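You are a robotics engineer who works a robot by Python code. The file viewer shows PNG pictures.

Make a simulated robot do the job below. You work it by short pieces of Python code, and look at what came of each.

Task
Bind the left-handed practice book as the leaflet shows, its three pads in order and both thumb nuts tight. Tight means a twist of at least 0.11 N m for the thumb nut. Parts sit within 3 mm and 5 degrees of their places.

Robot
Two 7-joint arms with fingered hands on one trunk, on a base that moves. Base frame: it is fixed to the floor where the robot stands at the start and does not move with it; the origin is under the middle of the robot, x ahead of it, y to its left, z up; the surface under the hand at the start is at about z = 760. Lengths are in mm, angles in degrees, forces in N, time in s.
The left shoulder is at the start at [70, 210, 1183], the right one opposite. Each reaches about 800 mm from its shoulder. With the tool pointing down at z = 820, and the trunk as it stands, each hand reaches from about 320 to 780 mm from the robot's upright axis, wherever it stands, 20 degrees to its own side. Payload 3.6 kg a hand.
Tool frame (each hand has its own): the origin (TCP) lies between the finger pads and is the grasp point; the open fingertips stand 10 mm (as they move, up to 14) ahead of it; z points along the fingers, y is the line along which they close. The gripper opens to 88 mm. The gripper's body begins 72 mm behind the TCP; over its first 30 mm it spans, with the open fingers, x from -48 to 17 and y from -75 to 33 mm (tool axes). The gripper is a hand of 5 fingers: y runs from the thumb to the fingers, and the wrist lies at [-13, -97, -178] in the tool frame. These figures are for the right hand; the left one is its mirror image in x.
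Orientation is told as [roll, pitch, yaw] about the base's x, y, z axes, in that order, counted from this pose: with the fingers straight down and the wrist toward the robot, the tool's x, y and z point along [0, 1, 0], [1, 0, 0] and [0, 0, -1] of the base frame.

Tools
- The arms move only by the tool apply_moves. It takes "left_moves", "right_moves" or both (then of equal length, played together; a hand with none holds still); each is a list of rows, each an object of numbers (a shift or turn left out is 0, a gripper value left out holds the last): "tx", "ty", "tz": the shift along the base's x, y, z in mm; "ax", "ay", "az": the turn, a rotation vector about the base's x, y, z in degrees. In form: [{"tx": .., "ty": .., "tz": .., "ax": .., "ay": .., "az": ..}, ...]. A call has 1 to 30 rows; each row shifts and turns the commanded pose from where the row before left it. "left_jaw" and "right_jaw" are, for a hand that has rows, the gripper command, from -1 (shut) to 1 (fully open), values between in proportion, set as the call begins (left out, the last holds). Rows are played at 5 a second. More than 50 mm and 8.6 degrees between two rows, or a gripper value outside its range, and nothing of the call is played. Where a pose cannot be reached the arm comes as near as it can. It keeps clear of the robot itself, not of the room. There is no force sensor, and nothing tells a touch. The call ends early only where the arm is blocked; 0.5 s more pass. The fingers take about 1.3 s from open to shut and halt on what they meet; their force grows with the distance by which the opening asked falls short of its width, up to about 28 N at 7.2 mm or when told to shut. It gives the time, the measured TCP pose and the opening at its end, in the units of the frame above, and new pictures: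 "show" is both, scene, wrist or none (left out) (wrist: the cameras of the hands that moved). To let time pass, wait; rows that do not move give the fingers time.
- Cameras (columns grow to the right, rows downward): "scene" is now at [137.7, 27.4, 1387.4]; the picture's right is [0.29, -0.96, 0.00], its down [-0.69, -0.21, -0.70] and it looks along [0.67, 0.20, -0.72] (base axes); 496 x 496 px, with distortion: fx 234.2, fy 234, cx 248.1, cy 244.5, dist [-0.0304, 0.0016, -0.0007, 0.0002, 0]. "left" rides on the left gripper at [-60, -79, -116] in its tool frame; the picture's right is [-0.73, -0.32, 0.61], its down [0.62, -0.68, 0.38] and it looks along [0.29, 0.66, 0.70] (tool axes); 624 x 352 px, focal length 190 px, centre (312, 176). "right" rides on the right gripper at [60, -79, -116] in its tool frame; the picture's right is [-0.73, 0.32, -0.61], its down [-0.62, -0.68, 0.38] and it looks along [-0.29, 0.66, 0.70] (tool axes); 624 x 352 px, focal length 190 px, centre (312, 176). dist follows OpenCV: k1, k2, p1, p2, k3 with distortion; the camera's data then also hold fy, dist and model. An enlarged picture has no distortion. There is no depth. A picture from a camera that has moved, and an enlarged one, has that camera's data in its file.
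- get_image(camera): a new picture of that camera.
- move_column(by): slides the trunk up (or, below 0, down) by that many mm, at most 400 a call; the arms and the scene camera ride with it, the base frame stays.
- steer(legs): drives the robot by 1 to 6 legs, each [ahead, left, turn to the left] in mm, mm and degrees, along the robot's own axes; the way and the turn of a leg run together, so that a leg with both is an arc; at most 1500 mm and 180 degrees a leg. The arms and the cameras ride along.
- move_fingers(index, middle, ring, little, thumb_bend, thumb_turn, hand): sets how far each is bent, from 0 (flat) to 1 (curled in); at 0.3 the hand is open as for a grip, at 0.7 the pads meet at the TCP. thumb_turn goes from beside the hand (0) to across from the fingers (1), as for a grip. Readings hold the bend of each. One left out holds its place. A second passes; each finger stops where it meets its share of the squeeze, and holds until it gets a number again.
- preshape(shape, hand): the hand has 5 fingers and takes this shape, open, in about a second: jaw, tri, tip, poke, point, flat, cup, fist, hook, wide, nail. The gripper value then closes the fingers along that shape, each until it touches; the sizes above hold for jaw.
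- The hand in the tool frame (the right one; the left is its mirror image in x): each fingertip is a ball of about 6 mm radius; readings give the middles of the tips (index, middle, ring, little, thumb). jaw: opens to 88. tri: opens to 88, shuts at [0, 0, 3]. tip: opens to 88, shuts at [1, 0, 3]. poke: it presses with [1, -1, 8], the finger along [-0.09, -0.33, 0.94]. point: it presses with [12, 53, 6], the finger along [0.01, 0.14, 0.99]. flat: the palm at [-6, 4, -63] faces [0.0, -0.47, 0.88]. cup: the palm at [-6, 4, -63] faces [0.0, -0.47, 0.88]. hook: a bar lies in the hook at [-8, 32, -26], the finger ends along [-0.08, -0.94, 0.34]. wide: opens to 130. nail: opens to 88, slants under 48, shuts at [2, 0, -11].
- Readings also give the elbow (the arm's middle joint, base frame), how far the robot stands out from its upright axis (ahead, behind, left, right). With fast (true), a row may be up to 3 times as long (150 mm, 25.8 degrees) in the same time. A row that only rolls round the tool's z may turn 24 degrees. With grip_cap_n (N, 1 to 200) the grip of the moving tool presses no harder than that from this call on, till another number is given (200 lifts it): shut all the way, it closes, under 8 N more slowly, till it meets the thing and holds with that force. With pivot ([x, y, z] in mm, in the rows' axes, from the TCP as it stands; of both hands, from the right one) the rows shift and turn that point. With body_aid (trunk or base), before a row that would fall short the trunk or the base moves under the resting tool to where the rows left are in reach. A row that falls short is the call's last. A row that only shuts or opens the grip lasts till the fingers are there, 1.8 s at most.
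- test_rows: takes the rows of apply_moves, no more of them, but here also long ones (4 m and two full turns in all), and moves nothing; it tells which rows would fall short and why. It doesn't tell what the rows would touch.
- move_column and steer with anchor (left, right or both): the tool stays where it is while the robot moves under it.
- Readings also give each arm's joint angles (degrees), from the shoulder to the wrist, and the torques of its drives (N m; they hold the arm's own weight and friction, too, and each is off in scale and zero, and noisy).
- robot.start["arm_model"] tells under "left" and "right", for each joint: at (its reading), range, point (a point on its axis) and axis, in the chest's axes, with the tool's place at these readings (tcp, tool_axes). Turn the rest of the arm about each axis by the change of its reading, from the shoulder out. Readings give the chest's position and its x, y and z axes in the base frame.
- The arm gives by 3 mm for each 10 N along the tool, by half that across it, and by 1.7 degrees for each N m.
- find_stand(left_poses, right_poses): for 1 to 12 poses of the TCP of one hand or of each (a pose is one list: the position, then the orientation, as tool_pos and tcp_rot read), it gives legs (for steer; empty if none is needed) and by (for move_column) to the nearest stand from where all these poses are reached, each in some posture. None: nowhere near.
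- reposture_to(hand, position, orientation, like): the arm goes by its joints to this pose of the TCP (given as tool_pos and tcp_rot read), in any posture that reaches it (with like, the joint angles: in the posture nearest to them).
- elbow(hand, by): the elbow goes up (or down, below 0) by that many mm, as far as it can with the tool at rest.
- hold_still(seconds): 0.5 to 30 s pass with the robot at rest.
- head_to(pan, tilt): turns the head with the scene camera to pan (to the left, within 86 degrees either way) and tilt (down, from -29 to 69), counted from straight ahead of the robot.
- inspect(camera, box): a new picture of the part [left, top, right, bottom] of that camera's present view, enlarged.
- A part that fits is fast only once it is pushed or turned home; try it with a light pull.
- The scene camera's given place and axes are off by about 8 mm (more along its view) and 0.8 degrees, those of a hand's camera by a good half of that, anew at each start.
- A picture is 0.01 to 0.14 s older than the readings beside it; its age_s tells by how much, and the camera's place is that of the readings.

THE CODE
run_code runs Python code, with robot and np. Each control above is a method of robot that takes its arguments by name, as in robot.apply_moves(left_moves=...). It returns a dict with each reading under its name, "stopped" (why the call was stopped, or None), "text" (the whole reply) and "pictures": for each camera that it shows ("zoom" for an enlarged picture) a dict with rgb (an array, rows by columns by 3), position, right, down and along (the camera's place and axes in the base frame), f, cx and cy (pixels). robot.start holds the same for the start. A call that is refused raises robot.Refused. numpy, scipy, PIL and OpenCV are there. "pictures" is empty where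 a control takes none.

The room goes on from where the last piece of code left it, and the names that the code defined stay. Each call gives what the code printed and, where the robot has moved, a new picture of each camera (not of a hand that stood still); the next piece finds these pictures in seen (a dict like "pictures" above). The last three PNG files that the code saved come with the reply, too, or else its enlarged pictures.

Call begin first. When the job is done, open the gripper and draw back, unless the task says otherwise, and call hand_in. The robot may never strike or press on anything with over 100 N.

Request:
begin()

```text
The code runs in /workdir/runs/start0.
time: 0.0
left_tool_pos: [440.4, 391.5, 1049.9]
left_tcp_rot: [-0.1, 0.0, 0.0]
left_grip_width: 87.8
left_shape: jaw
left_bend: [0.3, 0.3, 0.3, 0.3, 0.3, 0.97]
left_fingertips: [[-5.4, 48.9, 1.7], [8.8, 49.3, 3.1], [23.1, 50.4, 0.2], [35.5, 48.5, -15.7], [0.7, -50.3, 1.1]]
left_joint angles: [-2.3, 74.9, 21.5, 123.5, 69.7, -81.2, 27.3]
left_joint torques: [5.44, 10.49, 6.11, 0.88, -0.25, 0.48, -0.02]
left_elbow: [92.8, 511.9, 1110.8]
right_tool_pos: [582.6, -84.7, 1040.6]
right_tcp_rot: [-0.1, 0.1, 0.1]
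right_grip_width: 87.5
right_shape: jaw
right_bend: [0.3, 0.3, 0.3, 0.3, 0.3, 0.97]
right_fingertips: [[4.5, 49.3, 2.7], [-8.9, 50.9, 2.8], [-22.1, 49.9, 0.2], [-36.4, 47.5, -15.8], [0.6, -50.4, 1.3]]
right_joint angles: [91.1, 33.2, -84.8, 100.0, 57.8, -81.0, 68.0]
right_joint torques: [14.5, -0.04, 5.5, 0.57, -0.39, 0.16, 0.05]
right_elbow: [340.8, -353.9, 1189.3]
trunk travel left (down, up): [-718.0, 222.0]
robot x, y, heading: [2.1, 2.9, 0.0]
stands out: [646.0, 267.0, 582.0, 417.0]
chest position: [3.7, 0.1, 1182.9]
chest axes: [[1.0, 0.0, -0.0025], [0.0, 1.0, -0.001], [0.0025, 0.001, 1.0]]
head pan, tilt: [17.1, 45.7]
at 0 s; pictures: scene, right, left
```

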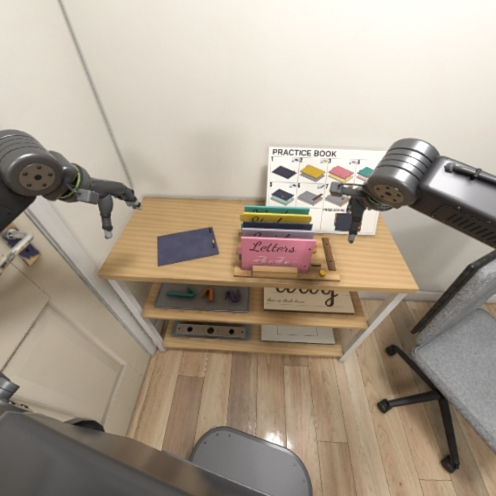

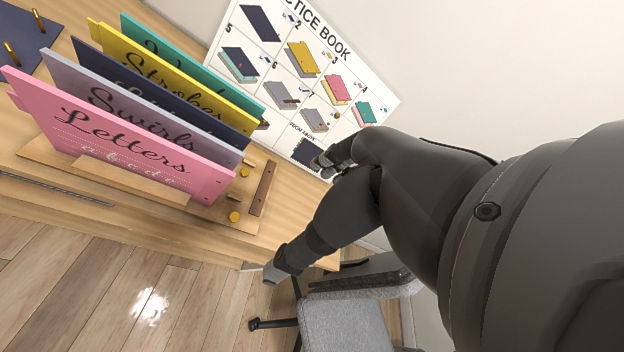

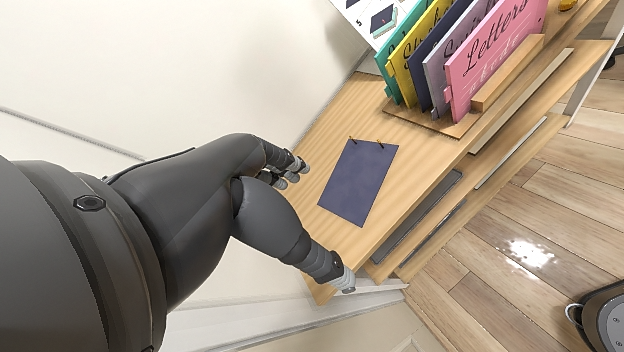

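```python
print(robot.start.keys())
print(robot.start['arm_model'])
r=robot.inspect(camera='right',box=[200,0,410,200])
r=robot.inspect(camera='scene',box=[260,135,385,245])
r=robot.inspect(camera='scene',box=[225,195,350,295])
print(r['text'])
```

```text
dict_keys(['stopped', 'text', 'time', 'left_tool_pos', 'left_tcp_rot', 'left_grip_width', 'left_shape', 'left_bend', 'left_fingertips', 'left_joint angles', 'left_joint torques', 'left_elbow', 'right_tool_pos', 'right_tcp_rot', 'right_grip_width', 'right_shape', 'right_bend', 'right_fingertips', 'right_joint angles', 'right_joint torques', 'right_elbow', 'trunk travel left (down, up)', 'robot x, y, heading', 'stands out', 'chest position', 'chest axes', 'head pan, tilt', 'pictures', 'arm_model'])
{'left': {'at': [-2.29, 74.88, 21.5, 123.46, 69.7, -81.2, 27.26], 'range': [[-66.0, 170.0], [-23.0, 147.0], [-147.0, 147.0], [2.0, 144.0], [-164.0, 164.0], [-81.0, 81.0], [-172.0, 172.0]], 'point': [[67.0, 141.1, 0.5], [67.0, 209.1, 0.5], [66.1, 297.9, -23.4], [91.5, 508.1, -69.8], [180.2, 490.9, -32.9], [337.1, 401.2, 48.1], [370.4, 401.2, 4.3]], 'axis': [[0.0, -1.0, -0.001], [0.9993, 0.0, -0.0374], [0.0098, -0.9657, 0.2596], [0.3326, -0.2417, -0.9116], [-0.7921, 0.4529, -0.4091], [-0.3646, -0.8887, -0.278], [-0.6049, -0.001, 0.7963]], 'slides': [False, False, False, False, False, False, False], 'tcp': [434.7, 388.8, -129.3], 'tool_axes': [[-0.0002, 1.0, 0.0011], [1.0, 0.0002, 0.0039], [0.0039, 0.0011, -1.0]]}, 'right': {'at': [91.14, 33.23, -84.78, 100.01, 57.77, -80.96, 68.02], 'range': [[-66.0, 170.0], [-23.0, 147.0], [-147.0, 147.0], [2.0, 144.0], [-164.0, 164.0], [-81.0, 81.0], [-172.0, 172.0]], 'point': [[67.0, -143.6, 0.2], [67.0, -211.5, 0.1], [144.0, -261.9, 1.8], [339.4, -355.4, 8.7], [402.5, -281.6, 19.0], [479.7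, -100.3, 38.6], [512.9, -100.3, -5.2]], 'axis': [[0.0, -1.0, -0.001], [0.0223, 0.001, -0.9998], [0.8362, -0.5481, 0.0181], [-0.0721, -0.0771, 0.9944], [0.3899, 0.9155, 0.0992], [0.7382, -0.3751, 0.5607], [0.6049, 0.0002, -0.7963]], 'slides': [False, False, False, False, False, False, False], 'tcp': [577.3, -87.6, -138.8], 'tool_axes': [[0.0006, 1.0, 0.0007], [1.0, -0.0006, 0.0039], [0.0039, 0.0007, -1.0]]}}
3.94 times; it has an f, cx and cy of its own
at 0 s; pictures: 002_zoom.png, 003_zoom.png, 004_zoom.png
```

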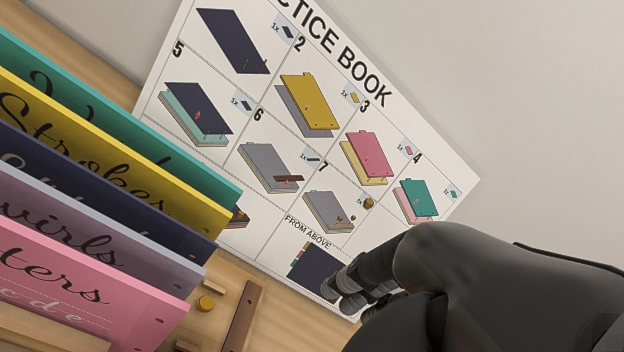

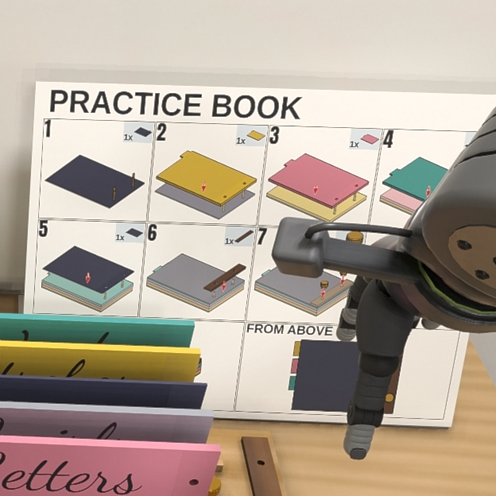

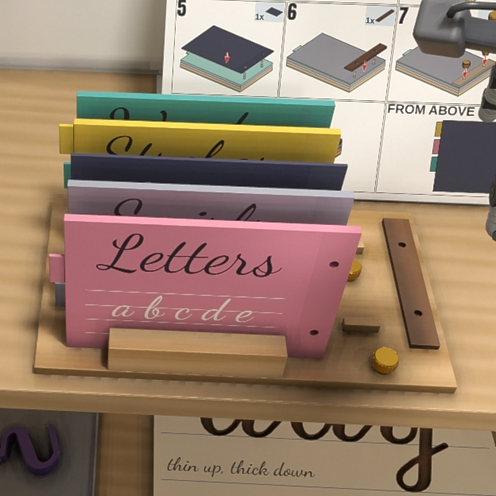

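```python
import numpy as np, cv2
from PIL import Image
from scipy.spatial.transform import Rotation as Rot
R0=np.array([[0,1,0],[1,0,0],[0,0,-1.]]).T
def rpy2R(r): return Rot.from_euler('xyz',r,degrees=True).as_matrix()@R0
def R2rpy(R): return Rot.from_matrix(R@R0.T).as_euler('xyz',degrees=True)
last=robot.start
def keep(r):
    global last
    last=r
    if r.get('stopped'): print('STOPPED',r['stopped'])
    return r
def st(h=None):
    for k in ([h] if h else ['left','right']):
        print(k,last[k+'_tool_pos'],last[k+'_tcp_rot'],'w',last[k+'_grip_width'],'j',last[k+'_joint angles'])
r=keep(robot.apply_moves(right_moves=[{'tx':-20,'ty':-40}]*6))
print(r['text'])
r=keep(robot.head_to(pan=5,tilt=43))
print({k:v for k,v in r['pictures']['scene'].items() if k!='rgb'})
```

```text
time: 2.5
left_tool_pos: [441.2, 389.5, 1050.3]
left_tcp_rot: [-0.1, 0.0, 0.0]
left_grip_width: 87.8
left_shape: jaw
left_bend: [0.3, 0.3, 0.3, 0.3, 0.3, 0.97]
left_fingertips: [[-5.4, 48.9, 1.7], [8.8, 49.3, 3.1], [23.1, 50.4, 0.2], [35.5, 48.5, -15.7], [0.7, -50.3, 1.1]]
left_joint angles: [-1.8, 75.4, 21.0, 123.2, 70.1, -81.0, 27.4]
left_joint torques: [5.84, 10.99, 6.3, 0.77, -0.23, 0.45, 0.01]
left_elbow: [94.1, 510.9, 1112.4]
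right_tool_pos: [461.6, -326.8, 1041.4]
right_tcp_rot: [-0.1, 0.1, 0.1]
right_grip_width: 87.6
right_shape: jaw
right_bend: [0.3, 0.3, 0.3, 0.3, 0.3, 0.97]
right_fingertips: [[4.5, 49.3, 2.7], [-8.9, 50.9, 2.8], [-22.1, 49.9, 0.2], [-36.4, 47.5, -15.8], [0.6, -50.4, 1.3]]
right_joint angles: [104.8, 84.2, -97.6, 126.3, 69.4, -67.9, 46.4]
right_joint torques: [7.54, -1.81, 5.99, 0.27, -0.13, 0.24, -0.03]
right_elbow: [130.3, -513.7, 1193.1]
right joints allow a turn about the tool's z of: [20.0, -90.0]
trunk travel left (down, up): [-718.0, 222.0]
robot x, y, heading: [2.1, 2.9, 0.0]
stands out: [526.0, 267.0, 581.0, 579.0]
chest position: [2.2, 1.2, 1180.9]
chest axes: [[1.0, -0.0001, -0.0018], [0.0001, 1.0, -0.0002], [0.0018, 0.0002, 1.0]]
head pan, tilt: [17.1, 45.7]
{'position': array([ 142.5,    8.1, 1390.2]), 'right': array([ 0.0876, -0.9962,  0.    ]), 'down': array([-0.6812, -0.0599, -0.7296]), 'along': array([ 0.7268,  0.0639, -0.6838]), 'f': 234.2, 'cx': 248.1, 'cy': 244.5, 'fy': 234.0, 'dist': array([-0.0304,  0.0016, -0.0007,  0.0002,  0.    ]), 'model': 'radial', 'age_s': 0.025}
at 4 s; pictures: scene, right
```

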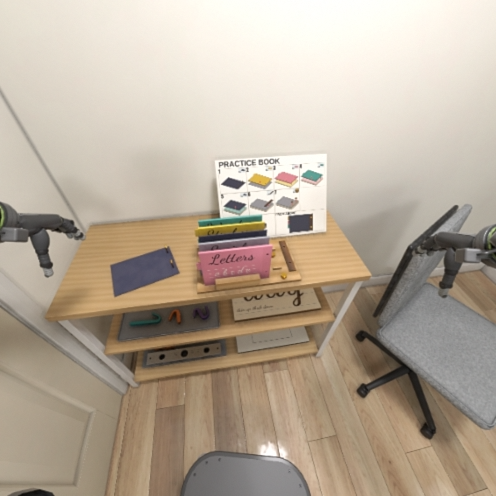

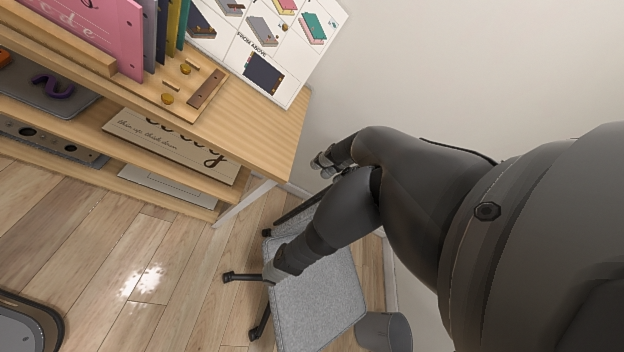

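```python
def zoom(cam,box,name=None,scale=None):
    r=robot.inspect(camera=cam,box=[int(v) for v in box])
    p=r['pictures']['zoom']
    if name:
        im=Image.fromarray(np.asarray(p['rgb']).astype(np.uint8))
        if scale: im=im.resize((int(im.width*scale),int(im.height*scale)),Image.LANCZOS)
        im.save(name)
    return p
a=zoom('scene',[210,150,290,230],'a.png',2)
b=zoom('scene',[255,155,335,238],'b.png',2)
c=zoom('scene',[102,225,185,308],'c.png',2)
print({k:v for k,v in c.items() if k!='rgb'})
```

```text
{'position': array([ 142.5,    8.1, 1390.2]), 'right': array([ 0.0876, -0.9962,  0.    ]), 'down': array([-0.6812, -0.0599, -0.7296]), 'along': array([ 0.7268,  0.0639, -0.6838]), 'f': 1365.9, 'cx': 864.7, 'cy': 117.1, 'age_s': 0.025}
at 4 s; pictures: a.png, b.png, c.png
```

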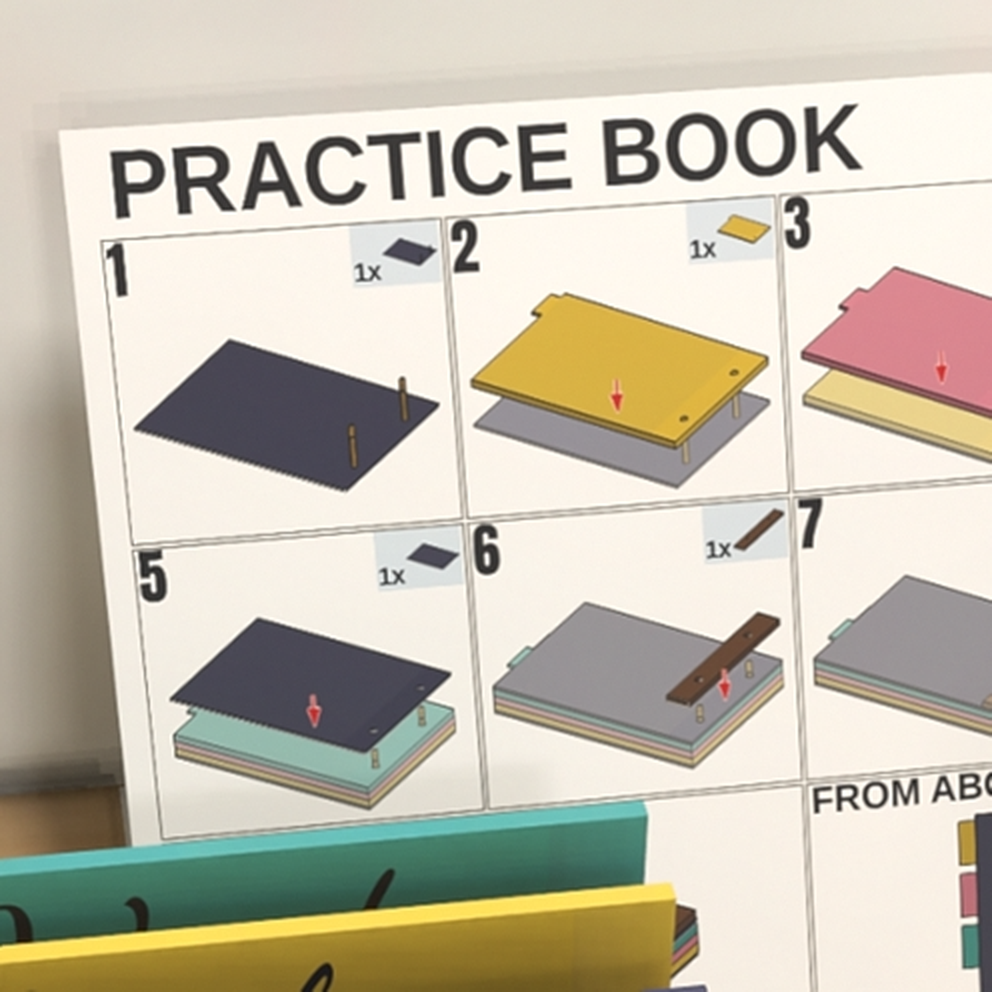

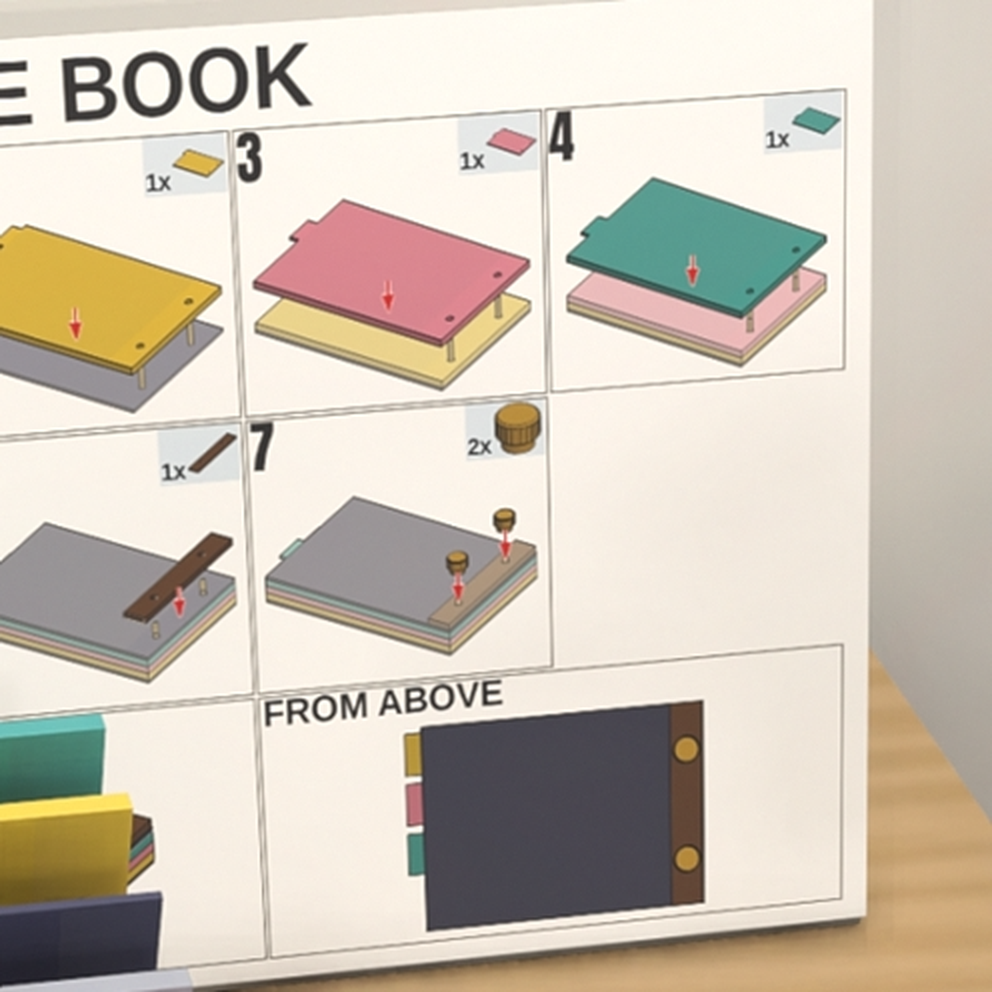

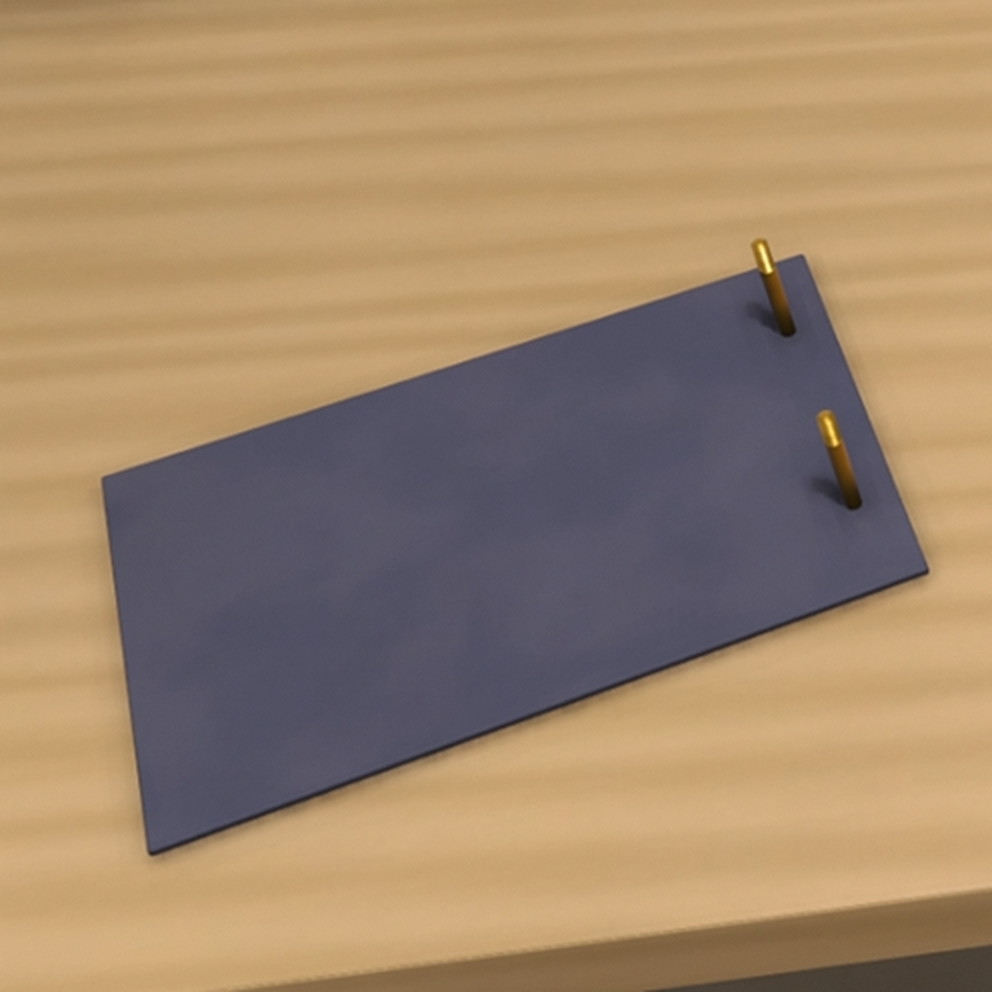

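```python
def ray(p,u,v):
    x=(u-p['cx'])/p['f']; y=(v-p['cy'])/p.get('fy',p['f'])
    if 'dist' in p and p['dist'] is not None:
        K=np.array([[p['f'],0,p['cx']],[0,p.get('fy',p['f']),p['cy']],[0,0,1]])
        x,y=cv2.undistortPoints(np.array([[[u,v]]],float),K,np.array(p['dist'],float))[0,0]
    d=np.array(p['right'])*x+np.array(p['down'])*y+np.array(p['along'])
    return np.array(p['position'],float),d/np.linalg.norm(d)
def onz(p,u,v,z):
    o,d=ray(p,u,v); return o+d*(z-o[2])/d[2]
def proj(p,X):
    q=np.array(X,float)-np.array(p['position'])
    x=q@np.array(p['right'])/(q@np.array(p['along'])); y=q@np.array(p['down'])/(q@np.array(p['along']))
    if 'dist' in p and p['dist'] is not None:
        k1,k2,p1,p2,k3=p['dist']; r2=x*x+y*y; s=1+k1*r2+k2*r2*r2+k3*r2**3
        x,y=x*s+2*p1*x*y+p2*(r2+2*x*x), y*s+p1*(r2+2*y*y)+2*p2*x*y
    return np.array([p['cx']+p['f']*x,p['cy']+p.get('fy',p['f'])*y])
def tri(rays):
    A=np.zeros((3,3));b=np.zeros(3)
    for o,d in rays:
        M=np.eye(3)-np.outer(d,d);A+=M;b+=M@o
    X=np.linalg.solve(A,b)
    return X,[float(np.linalg.norm((np.eye(3)-np.outer(d,d))@(X-o))) for o,d in rays]
np.set_printoptions(precision=2,suppress=True,linewidth=150)
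for n,(u,v) in dict(fl=(103,478),fr=(803,255),nr=(929,569),nl=(150,851),p1=(788,331),p2=(854,503)).items():
    print(n,onz(c,u/2,v/2,763))
d=zoom('scene',[190,210,275,295],'a.png',2)
e=zoom('scene',[235,220,318,303],'b.png',2)
f=zoom('right',[100,0,240,130],'c.png',2)
for n,(u,v) in dict(nl=(46,317),nr=(372,276),fr=(330,214),fl=(88,225)).items(): print(n,onz(seen['scene'],u,v,760))
```

```text
fl [656.59 553.84 763.  ]
fr [772.02 373.19 763.  ]
nr [643.51 290.74 763.  ]
nl [528.6  471.06 763.  ]
p1 [736.84 366.11 763.  ]
p2 [666.86 321.24 763.  ]
nl [439.48 646.27 760.  ]
nr [ 690.46 -375.    760.  ]
fr [1049.26 -289.63  760.  ]
fl [875.02 777.85 760.  ]
at 4 s; pictures: a.png, b.png, c.png
```

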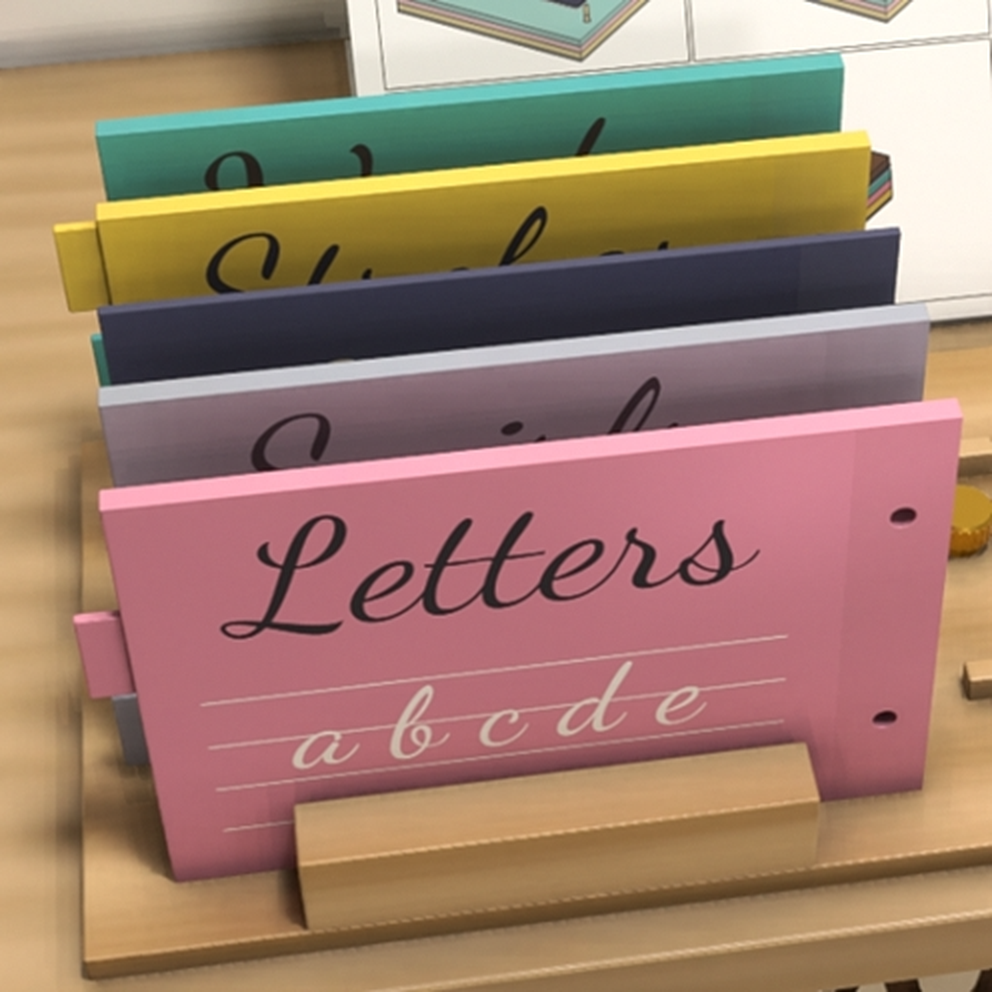

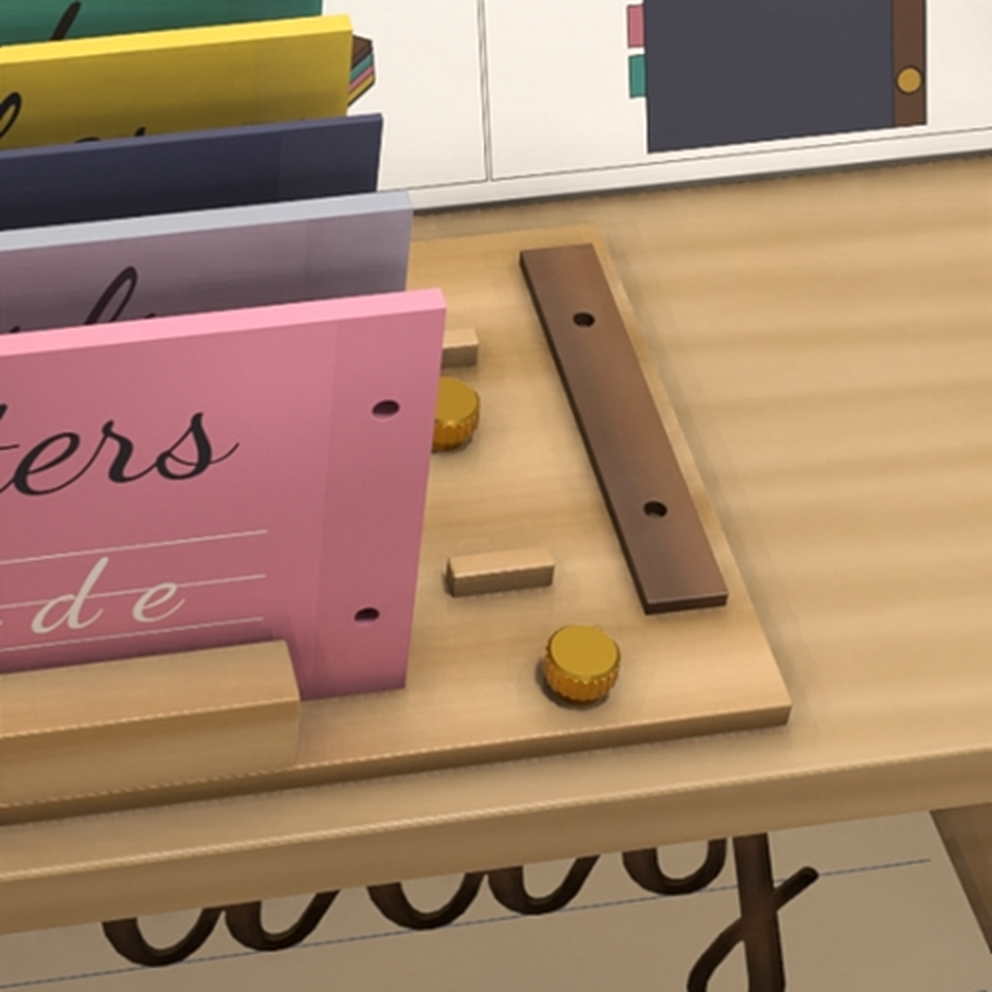

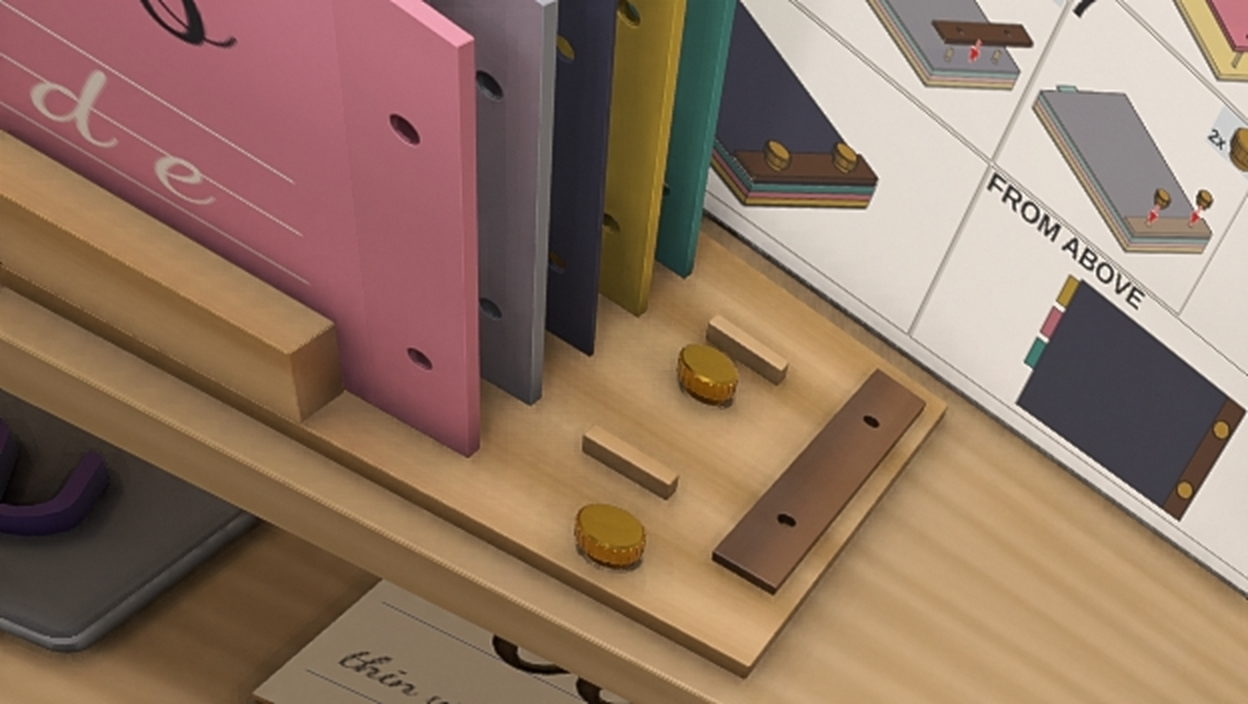

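```python
import time,datetime
S0=seen['scene']
def save(p,name,scale=2):
    im=Image.fromarray(np.asarray(p['rgb']).astype(np.uint8))
    im=im.resize((int(im.width*scale),int(im.height*scale)),Image.LANCZOS); im.save(name)
r=keep(robot.head_to(pan=60,tilt=45)); SL=r['pictures']['scene']; save(SL,'a.png')
r=keep(robot.head_to(pan=-45,tilt=50)); SR=r['pictures']['scene']; save(SR,'b.png')
r=keep(robot.head_to(pan=14,tilt=60)); SD=r['pictures']['scene']; save(SD,'c.png')
```

```text
at 9 s; pictures: scene, a.png, b.png, c.png
```

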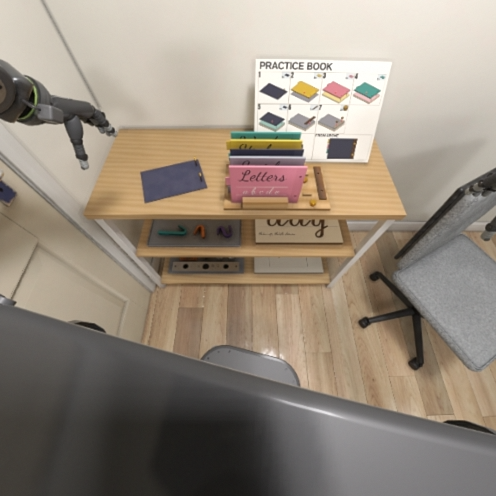

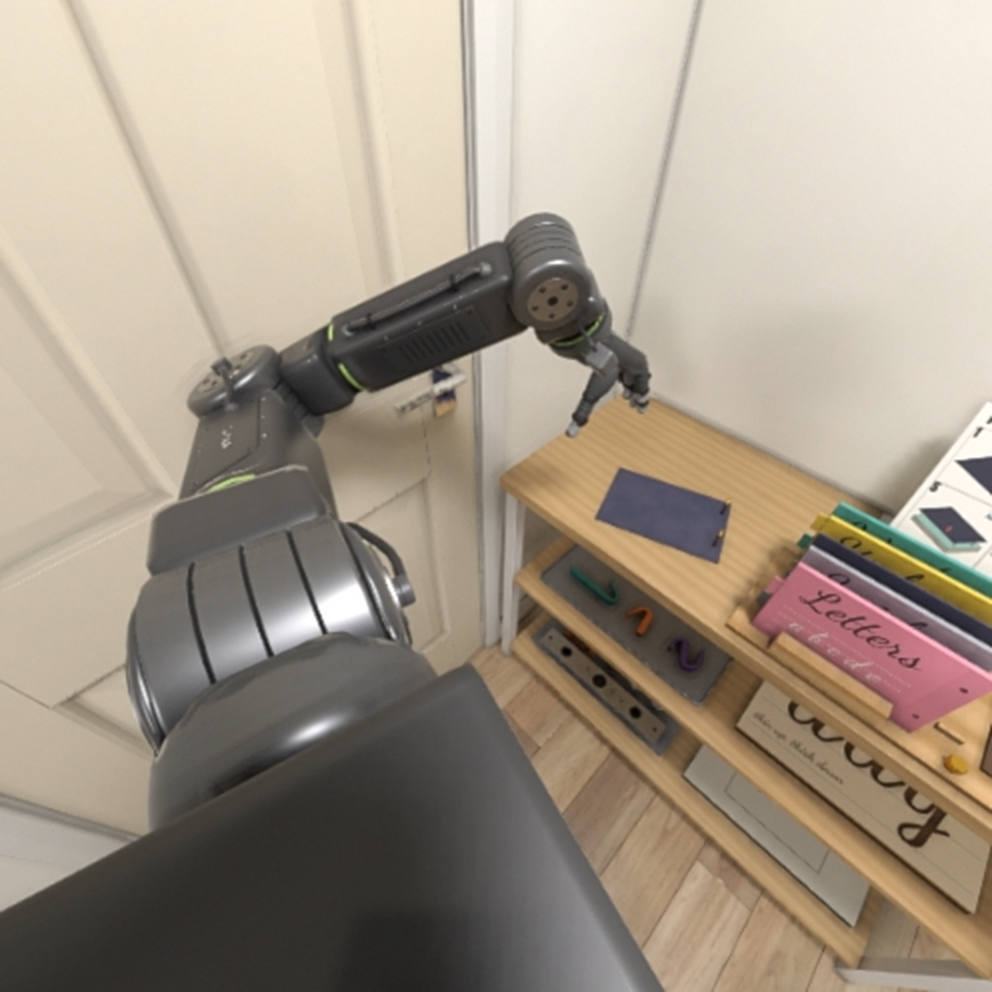

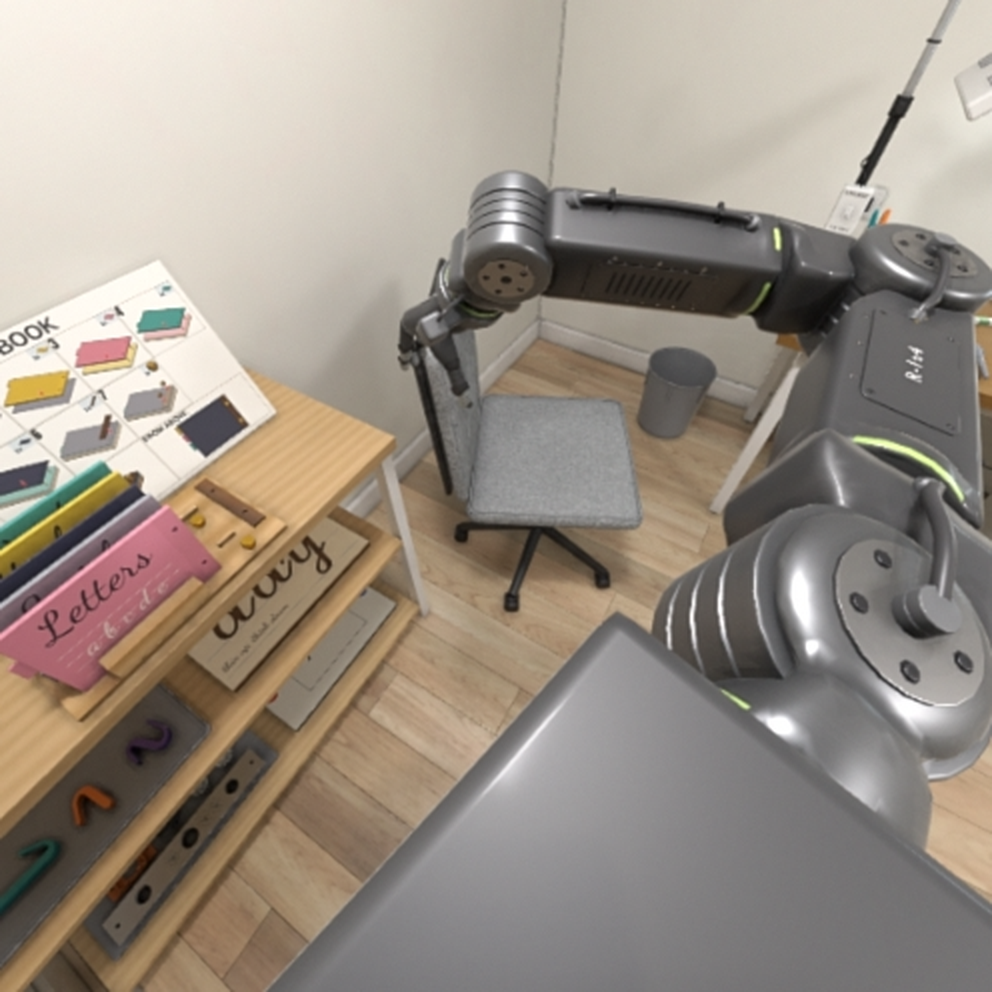

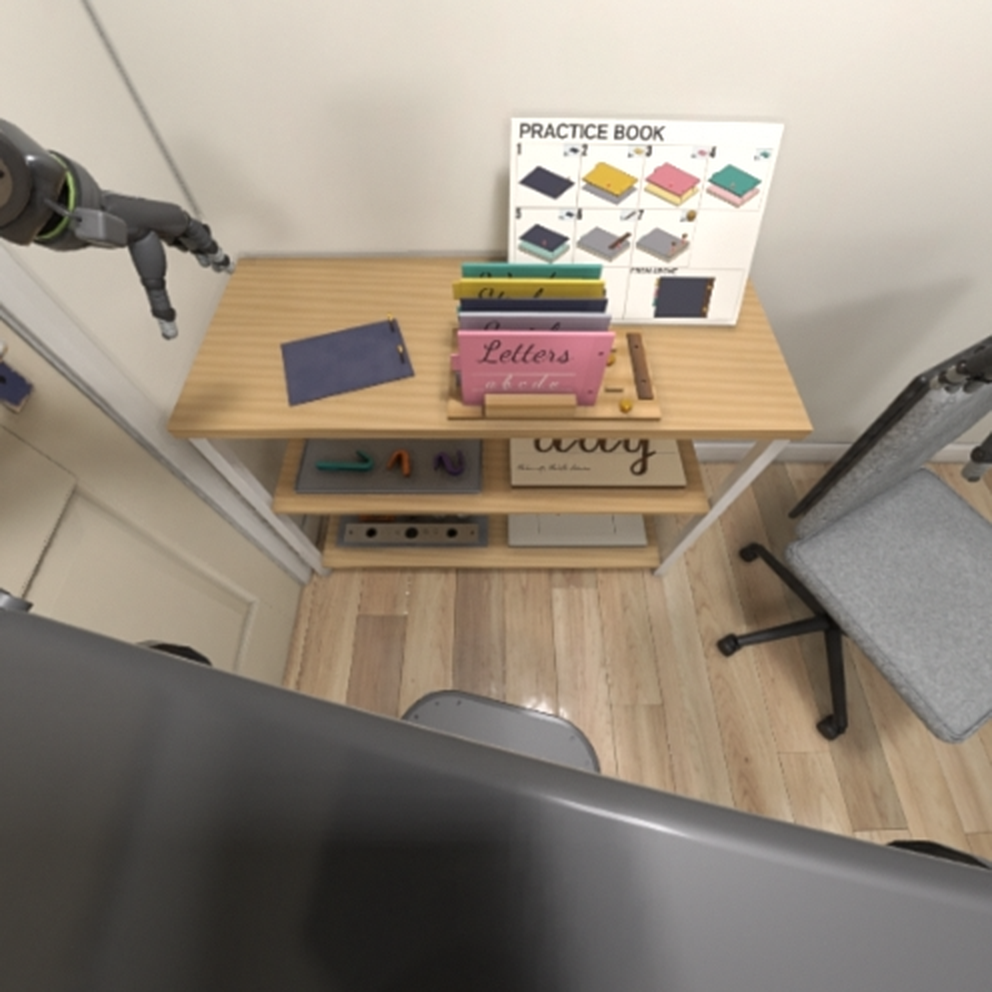

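```python
for n,(u,v,z) in dict(door1=(303,590,0),door2=(283,685,0),legL=(322,573,0),legR=(662,574,0),tnl=(168,430,760),tnr=(812,430,760),tfl=(238,258,760),wall=(780,462,0),wheel=(727,652,0),wheel2=(830,738,0),seat=(788,548,470),back=(920,378,900),base=(500,697,300)).items():
    print(n,onz(SD,u/2,v/2,z))
for n,(u,v,z) in dict(door1=(482,648,0),tnl=(502,478,760),tfl=(657,395,760)).items(): print(n,onz(SL,u/2,v/2,z))
print(tri([ray(SL,460/2,378/2),ray(robot.start['pictures']['scene'],30,238)]))
print(SD['position'],SL['position'],SR['position'])
```

```text
door1 [405.18 687.64  -0.  ]
door2 [143.78 624.93   0.  ]
legL [469.15 654.08   0.  ]
legR [ 716.41 -357.73    0.  ]
tnl [440.22 650.31 760.  ]
tnr [ 693.02 -372.65  760.  ]
tfl [881.59 773.79 760.  ]
wall [1232.45 -736.51    0.  ]
wheel [ 525.68 -554.93    0.  ]
wheel2 [ 363.17 -824.78    0.  ]
seat [ 631.32 -481.88  470.  ]
back [ 692.52 -439.45  900.  ]
base [230.04  36.3  300.  ]
door1 [395.84 687.44   0.  ]
tnl [433.33 638.82 760.  ]
tfl [896.32 699.8  760.  ]
(array([ 351.62,  625.22, 1015.75]), [0.9967048761928873, 0.9967048761928129])
[ 122.2   17.5 1366.1] [  96.7   77.  1387.1] [ 111.7  -59.  1379.8]
at 9 s; pictures: none, as the robot has not moved
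```

```python
from scipy.optimize import least_squares
AM=robot.start['arm_model']
TH=np.radians(13.9)
RT=Rot.from_euler('z',TH).as_matrix()   # table -> base
def T2B(p): return RT@np.array(p,float)
def B2T(p): return RT.T@np.array(p,float)
def rv(v): return Rot.from_rotvec(np.radians(np.array(v,float))).as_matrix()
def chest(r=None):
    r=r or last
    return np.array(r['chest position'],float),np.array(r['chest axes'],float).T
def fk(h,q,ch=None):
    m=AM[h]; R=np.eye(3); t=np.zeros(3); pts=[]
    for i in range(7):
        a=np.array(m['axis'][i]);a=a/np.linalg.norm(a);p=np.array(m['point'][i])
        pts.append(R@p+t)
        Ri=Rot.from_rotvec(a*np.radians(q[i]-m['at'][i])).as_matrix()
        t=R@(p-Ri@p)+t; R=R@Ri
    cp,cR=ch or chest()
    return cp+cR@(R@np.array(m['tcp'])+t), cR@R@np.array(m['tool_axes']).T, [cp+cR@p for p in pts]
def pose(h,r=None):
    r=r or last
    return np.array(r[h+'_tool_pos'],float),rpy2R(r[h+'_tcp_rot'])
def poseT(h,r=None):
    p,R=pose(h,r); return B2T(p),RT.T@R
for h in ['left','right']:
    p,R,pts=fk(h,last[h+'_joint angles']); print(p,R2rpy(R),pts[3],pts[5]); st(h); print(last[h+'_elbow'])
def ik(h,p,R,q0,ch=None,elb=None,w=0.02):
    lo,hi=np.array(AM[h]['range']).T
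    def f(q):
        pp,RR,pts=fk(h,q,ch)
        e=[*(pp-p),*(3*np.degrees(Rot.from_matrix(RR@R.T).as_rotvec())),*(w*(q-q0))]
        if elb is not None: e+=list(0.02*(pts[3]-elb))
        return np.array(e)
    s=least_squares(f,np.clip(q0,lo+1.1,hi-1.1),bounds=(lo+1,hi-1))
    return s.x,np.linalg.norm(s.fun[:6])
r=robot.test_rows(left_moves=[{'ty':-100,'ay':-30}]); print(r['text'])
```

```text
[ 437.45  389.79 1052.39] [ 0.01 -0.07 -0.  ] [  94.25  509.75 1113.59] [ 340.34  402.38 1230.04]
left [441.1, 389.5, 1050.4] [-0.1, 0.0, 0.0] w 87.8 j [-1.8, 75.4, 21.0, 123.2, 70.1, -81.0, 27.4]
[94.1, 510.9, 1112.4]
[ 458.83 -326.87 1042.11] [ 0.02  0.02 -0.14] [ 127.8  -512.74 1192.23] [ 361.95 -339.36 1219.92]
right [461.4, -326.8, 1041.5] [-0.1, 0.1, 0.1] w 87.6 j [104.8, 84.2, -97.6, 126.3, 69.5, -68.0, 46.4]
[130.3, -513.7, 1193.1]
left hand would fall short: row 1 (row 1: joint 4 at its end (1 is at the shoulder); short by 25.0 mm and 8.0 degrees; the last pose is in reach with the trunk moved by 100.0 mm; with body_aid the robot looks for a place from which the rows are in reach)
left fingertips at the last pose, as now bent (base frame): [[482.0, 285.0, 1074.0], [483.0, 299.0, 1073.0], [482.0, 313.0, 1076.0], [472.0, 326.0, 1089.0], [396.0, 290.0, 1025.0]]
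at 9 s; pictures: scene
```

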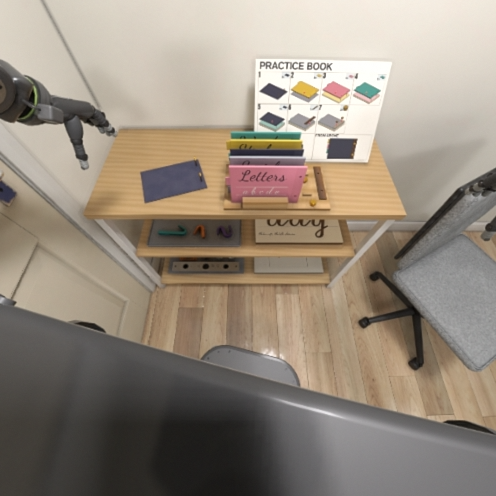

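```python
def rows_for(dp,dr,step=30,astep=6,n=None):
    n=n or int(max(1,np.ceil(np.linalg.norm(dp)/step),np.ceil(np.linalg.norm(dr)/astep)))
    return [dict(tx=float(dp[0]/n),ty=float(dp[1]/n),tz=float(dp[2]/n),ax=float(dr[0]/n),ay=float(dr[1]/n),az=float(dr[2]/n)) for _ in range(n)]
def delta(h,pT=None,RT_=None):
    p,R=pose(h)
    dp=np.zeros(3) if pT is None else T2B(pT)-p
    dr=np.zeros(3) if RT_ is None else np.degrees(Rot.from_matrix(RT@RT_@R.T).as_rotvec())
    return dp,dr
def play(h,rows,jaw=None,**kw):
    for i in range(0,len(rows),30):
        a={h+'_moves':rows[i:i+30]}
        if jaw is not None: a[h+'_jaw']=float(jaw)
        r=keep(robot.apply_moves(**a,**kw))
        if r.get('stopped'): break
    return r
def go(h,pT=None,R=None,jaw=None,step=30,astep=6,**kw):
    dp,dr=delta(h,pT,R)
    return play(h,rows_for(dp,dr,step,astep),jaw,**kw)
def rel(h,dT=(0,0,0),rT=(0,0,0),jaw=None,step=30,astep=6,**kw):
    return play(h,rows_for(T2B(dT),T2B(rT),step,astep),jaw,**kw)
def test(h,wps):
    p,R=pose(h); rows=[]
    for pT,Rr in wps:
        p2=T2B(pT); R2=R if Rr is None else RT@Rr
        rows+=rows_for(p2-p,np.degrees(Rot.from_matrix(R2@R.T).as_rotvec()),n=1); p,R=p2,R2
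    print(robot.test_rows(**{h+'_moves':rows})['text'])
def sT(h=None):
    for k in ([h] if h else ['left','right']):
        p,R=poseT(k)
        print(k,'T',p,'rpy',R2rpy(R),'w',last[k+'_grip_width'],'j',last[k+'_joint angles'],'elbT',B2T(last[k+'_elbow']))
play('left',rows_for(np.array([100,-110,10]),np.array([0,-25,0])))
sT()
tgt=T2B([130,-30,0]); print(tgt)
```

```text
left T [ 591.57  142.98 1060.2 ] rpy [  0.  -24.7 -13.7] w 87.9 j [-38.0, 114.2, 29.3, 127.8, 28.8, -46.0, 91.6] elbT [ 289.05  428.3  1282.9 ]
right T [ 369.26 -428.56 1041.3 ] rpy [ -0.1   0.1 -13.8] w 87.6 j [104.4, 84.4, -98.0, 126.6, 68.8, -67.5, 46.6] elbT [   1.91 -526.37 1195.3 ]
[133.4    2.11   0.  ]
at 11 s; pictures: scene, left
```

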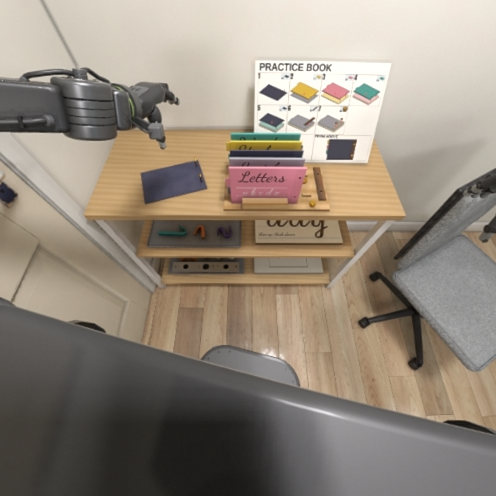

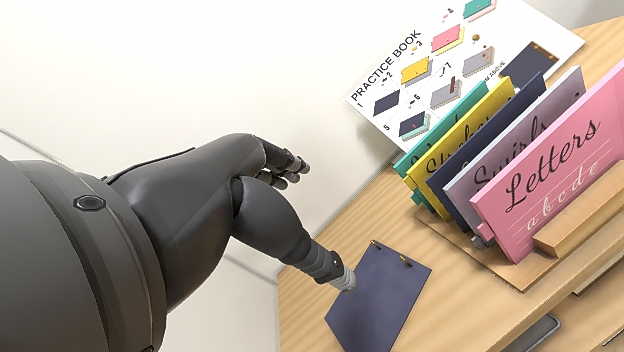

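```python
r=keep(robot.steer(legs=[[131,-1,0],[0,0,13.9]]))
print(r['text']); sT()
r=keep(robot.head_to(pan=5,tilt=45))
```

```text
time: 13.0
left_tool_pos: [592.0, 399.5, 1060.7]
left_tcp_rot: [-0.2, -24.7, 14.0]
left_grip_width: 87.9
left_shape: jaw
left_bend: [0.3, 0.3, 0.3, 0.3, 0.3, 0.97]
left_fingertips: [[-5.4, 48.9, 1.7], [8.8, 49.3, 3.1], [23.1, 50.4, 0.2], [35.5, 48.5, -15.7], [0.7, -50.3, 1.1]]
left_joint angles: [-38.3, 114.2, 29.4, 127.7, 28.6, -45.9, 91.8]
left_joint torques: [8.81, 6.44, 5.99, -0.65, -0.48, -0.05, -0.02]
left_elbow: [188.6, 509.5, 1280.5]
right_tool_pos: [658.6, -207.4, 1041.3]
right_tcp_rot: [-0.1, 0.2, 13.7]
right_grip_width: 87.6
right_shape: jaw
right_bend: [0.3, 0.3, 0.3, 0.3, 0.3, 0.97]
right_fingertips: [[4.5, 49.3, 2.7], [-8.9, 50.9, 2.8], [-22.1, 49.9, 0.2], [-36.4, 47.5, -15.8], [0.6, -50.4, 1.3]]
right_joint angles: [104.4, 84.3, -97.9, 126.5, 68.9, -67.5, 46.6]
right_joint torques: [7.66, -1.93, 5.47, 0.32, -0.23, 0.3, 0.0]
right_elbow: [380.1, -468.6, 1196.4]
trunk travel left (down, up): [-721.0, 219.0]
robot x, y, heading: [131.0, -2.3, 13.9]
stands out: [596.0, 267.0, 560.0, 580.0]
chest position: [136.1, -1.3, 1183.8]
chest axes: [[0.9713, 0.2377, -0.0024], [-0.2377, 0.9713, 0.0007], [0.0025, -0.0001, 1.0]]
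head pan, tilt: [13.9, 59.9]
left T [ 670.64  245.59 1060.7 ] rpy [ -0.2 -24.7   0.1] w 87.9 j [-38.3, 114.2, 29.4, 127.7, 28.6, -45.9, 91.8] elbT [ 305.47  449.27 1280.5 ]
right T [ 589.49 -359.54 1041.3 ] rpy [-0.1  0.2 -0.2] w 87.6 j [104.4, 84.3, -97.9, 126.5, 68.9, -67.5, 46.6] elbT [ 256.4  -546.19 1196.4 ]
at 14 s; pictures: scene, right, left
```

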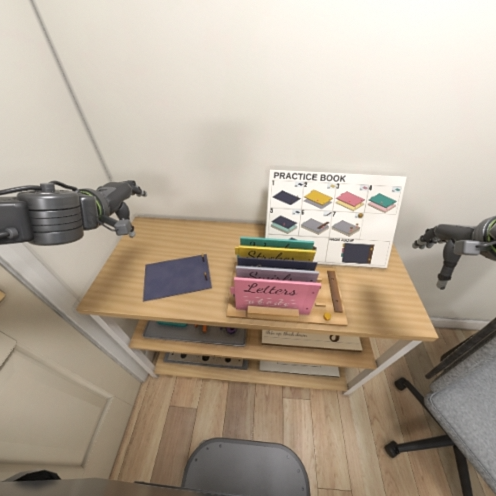

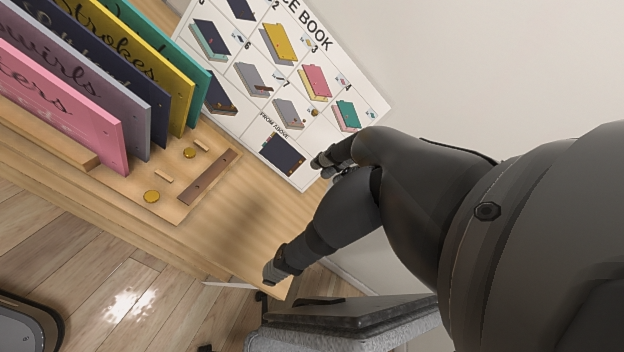

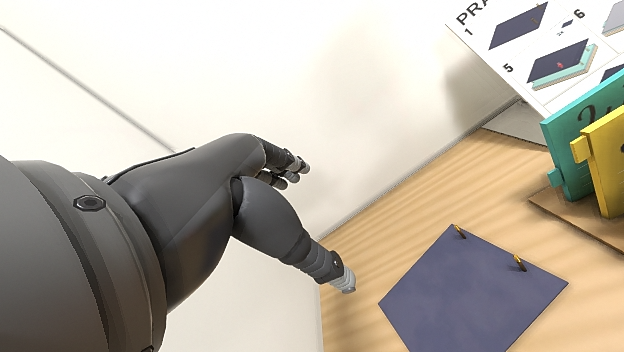

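```python
SZ={'scene':(496,496),'left':(624,352),'right':(624,352)}
def hires(cam,box,mag=4):
    W,H=SZ[cam]; tw,th=W/mag,H/mag
    x0,y0,x1,y1=box; x0=max(0,x0);y0=max(0,y0);x1=min(W,x1);y1=min(H,y1)
    ov=0.88 if cam=='scene' else 0.95
    nx=max(1,int(np.ceil((x1-x0-tw)/(tw*ov)))+1); ny=max(1,int(np.ceil((y1-y0-th)/(th*ov)))+1)
    xs=np.linspace(x0,x1-tw,nx) if nx>1 else [np.clip((x0+x1-tw)/2,0,W-tw)]
    ys=np.linspace(y0,y1-th,ny) if ny>1 else [np.clip((y0+y1-th)/2,0,H-th)]
    tiles=[zoom(cam,[round(x),round(y),min(W,round(x)+int(tw)),min(H,round(y)+int(th))]) for y in ys for x in xs]
    F=np.mean([t['f'] for t in tiles])
    ex=np.array([[(0-t['cx'])/t['f'],(0-t['cy'])/t['f'],(t['rgb'].shape[1]-1-t['cx'])/t['f'],(t['rgb'].shape[0]-1-t['cy'])/t['f']] for t in tiles])*F
    a,b=ex[:,0].min(),ex[:,1].min(); w,h=int(ex[:,2].max()-a)+1,int(ex[:,3].max()-b)+1
    acc=np.zeros((h,w,3),np.float32); wt=np.zeros((h,w),np.float32)
    for t in tiles:
        s=F/t['f']; M=np.array([[s,0,-t['cx']*s-a],[0,s,-t['cy']*s-b]])
        hh,ww=t['rgb'].shape[:2]
        m=np.minimum.outer(np.minimum(np.arange(hh),np.arange(hh)[::-1]),np.minimum(np.arange(ww),np.arange(ww)[::-1])).astype(np.float32)+0.01
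        m=cv2.warpAffine(np.minimum(m,12),M,(w,h),flags=cv2.INTER_NEAREST)
        acc+=cv2.warpAffine(np.asarray(t['rgb'],np.float32),M,(w,h),flags=cv2.INTER_CUBIC,borderMode=cv2.BORDER_REPLICATE)*m[...,None]; wt+=m
    t=tiles[0]
    p=dict(rgb=np.clip(acc/np.maximum(wt,1e-6)[...,None],0,255).astype(np.uint8),f=F,cx=-a,cy=-b,cam=cam,rd=dict((k,v) for k,v in last.items() if k not in('pictures','text')))
    for k in ['position','right','down','along']: p[k]=B2T(t[k])
    return p   # in the table frame
t0=time.time()
V={}
V['s1']=hires('scene',[135,225,355,332],6); save(V['s1'],'a.png',1)
V['l1']=hires('left',[370,100,624,352],4); save(V['l1'],'b.png',1)
V['r1']=hires('right',[0,0,260,240],4); save(V['r1'],'c.png',1)
print(time.time()-t0,[V[k]['rgb'].shape for k in V])
```

```text
19.9139723777771 [(643, 1325, 3), (1008, 1016, 3), (960, 1040, 3)]
at 14 s; pictures: a.png, b.png, c.png
```

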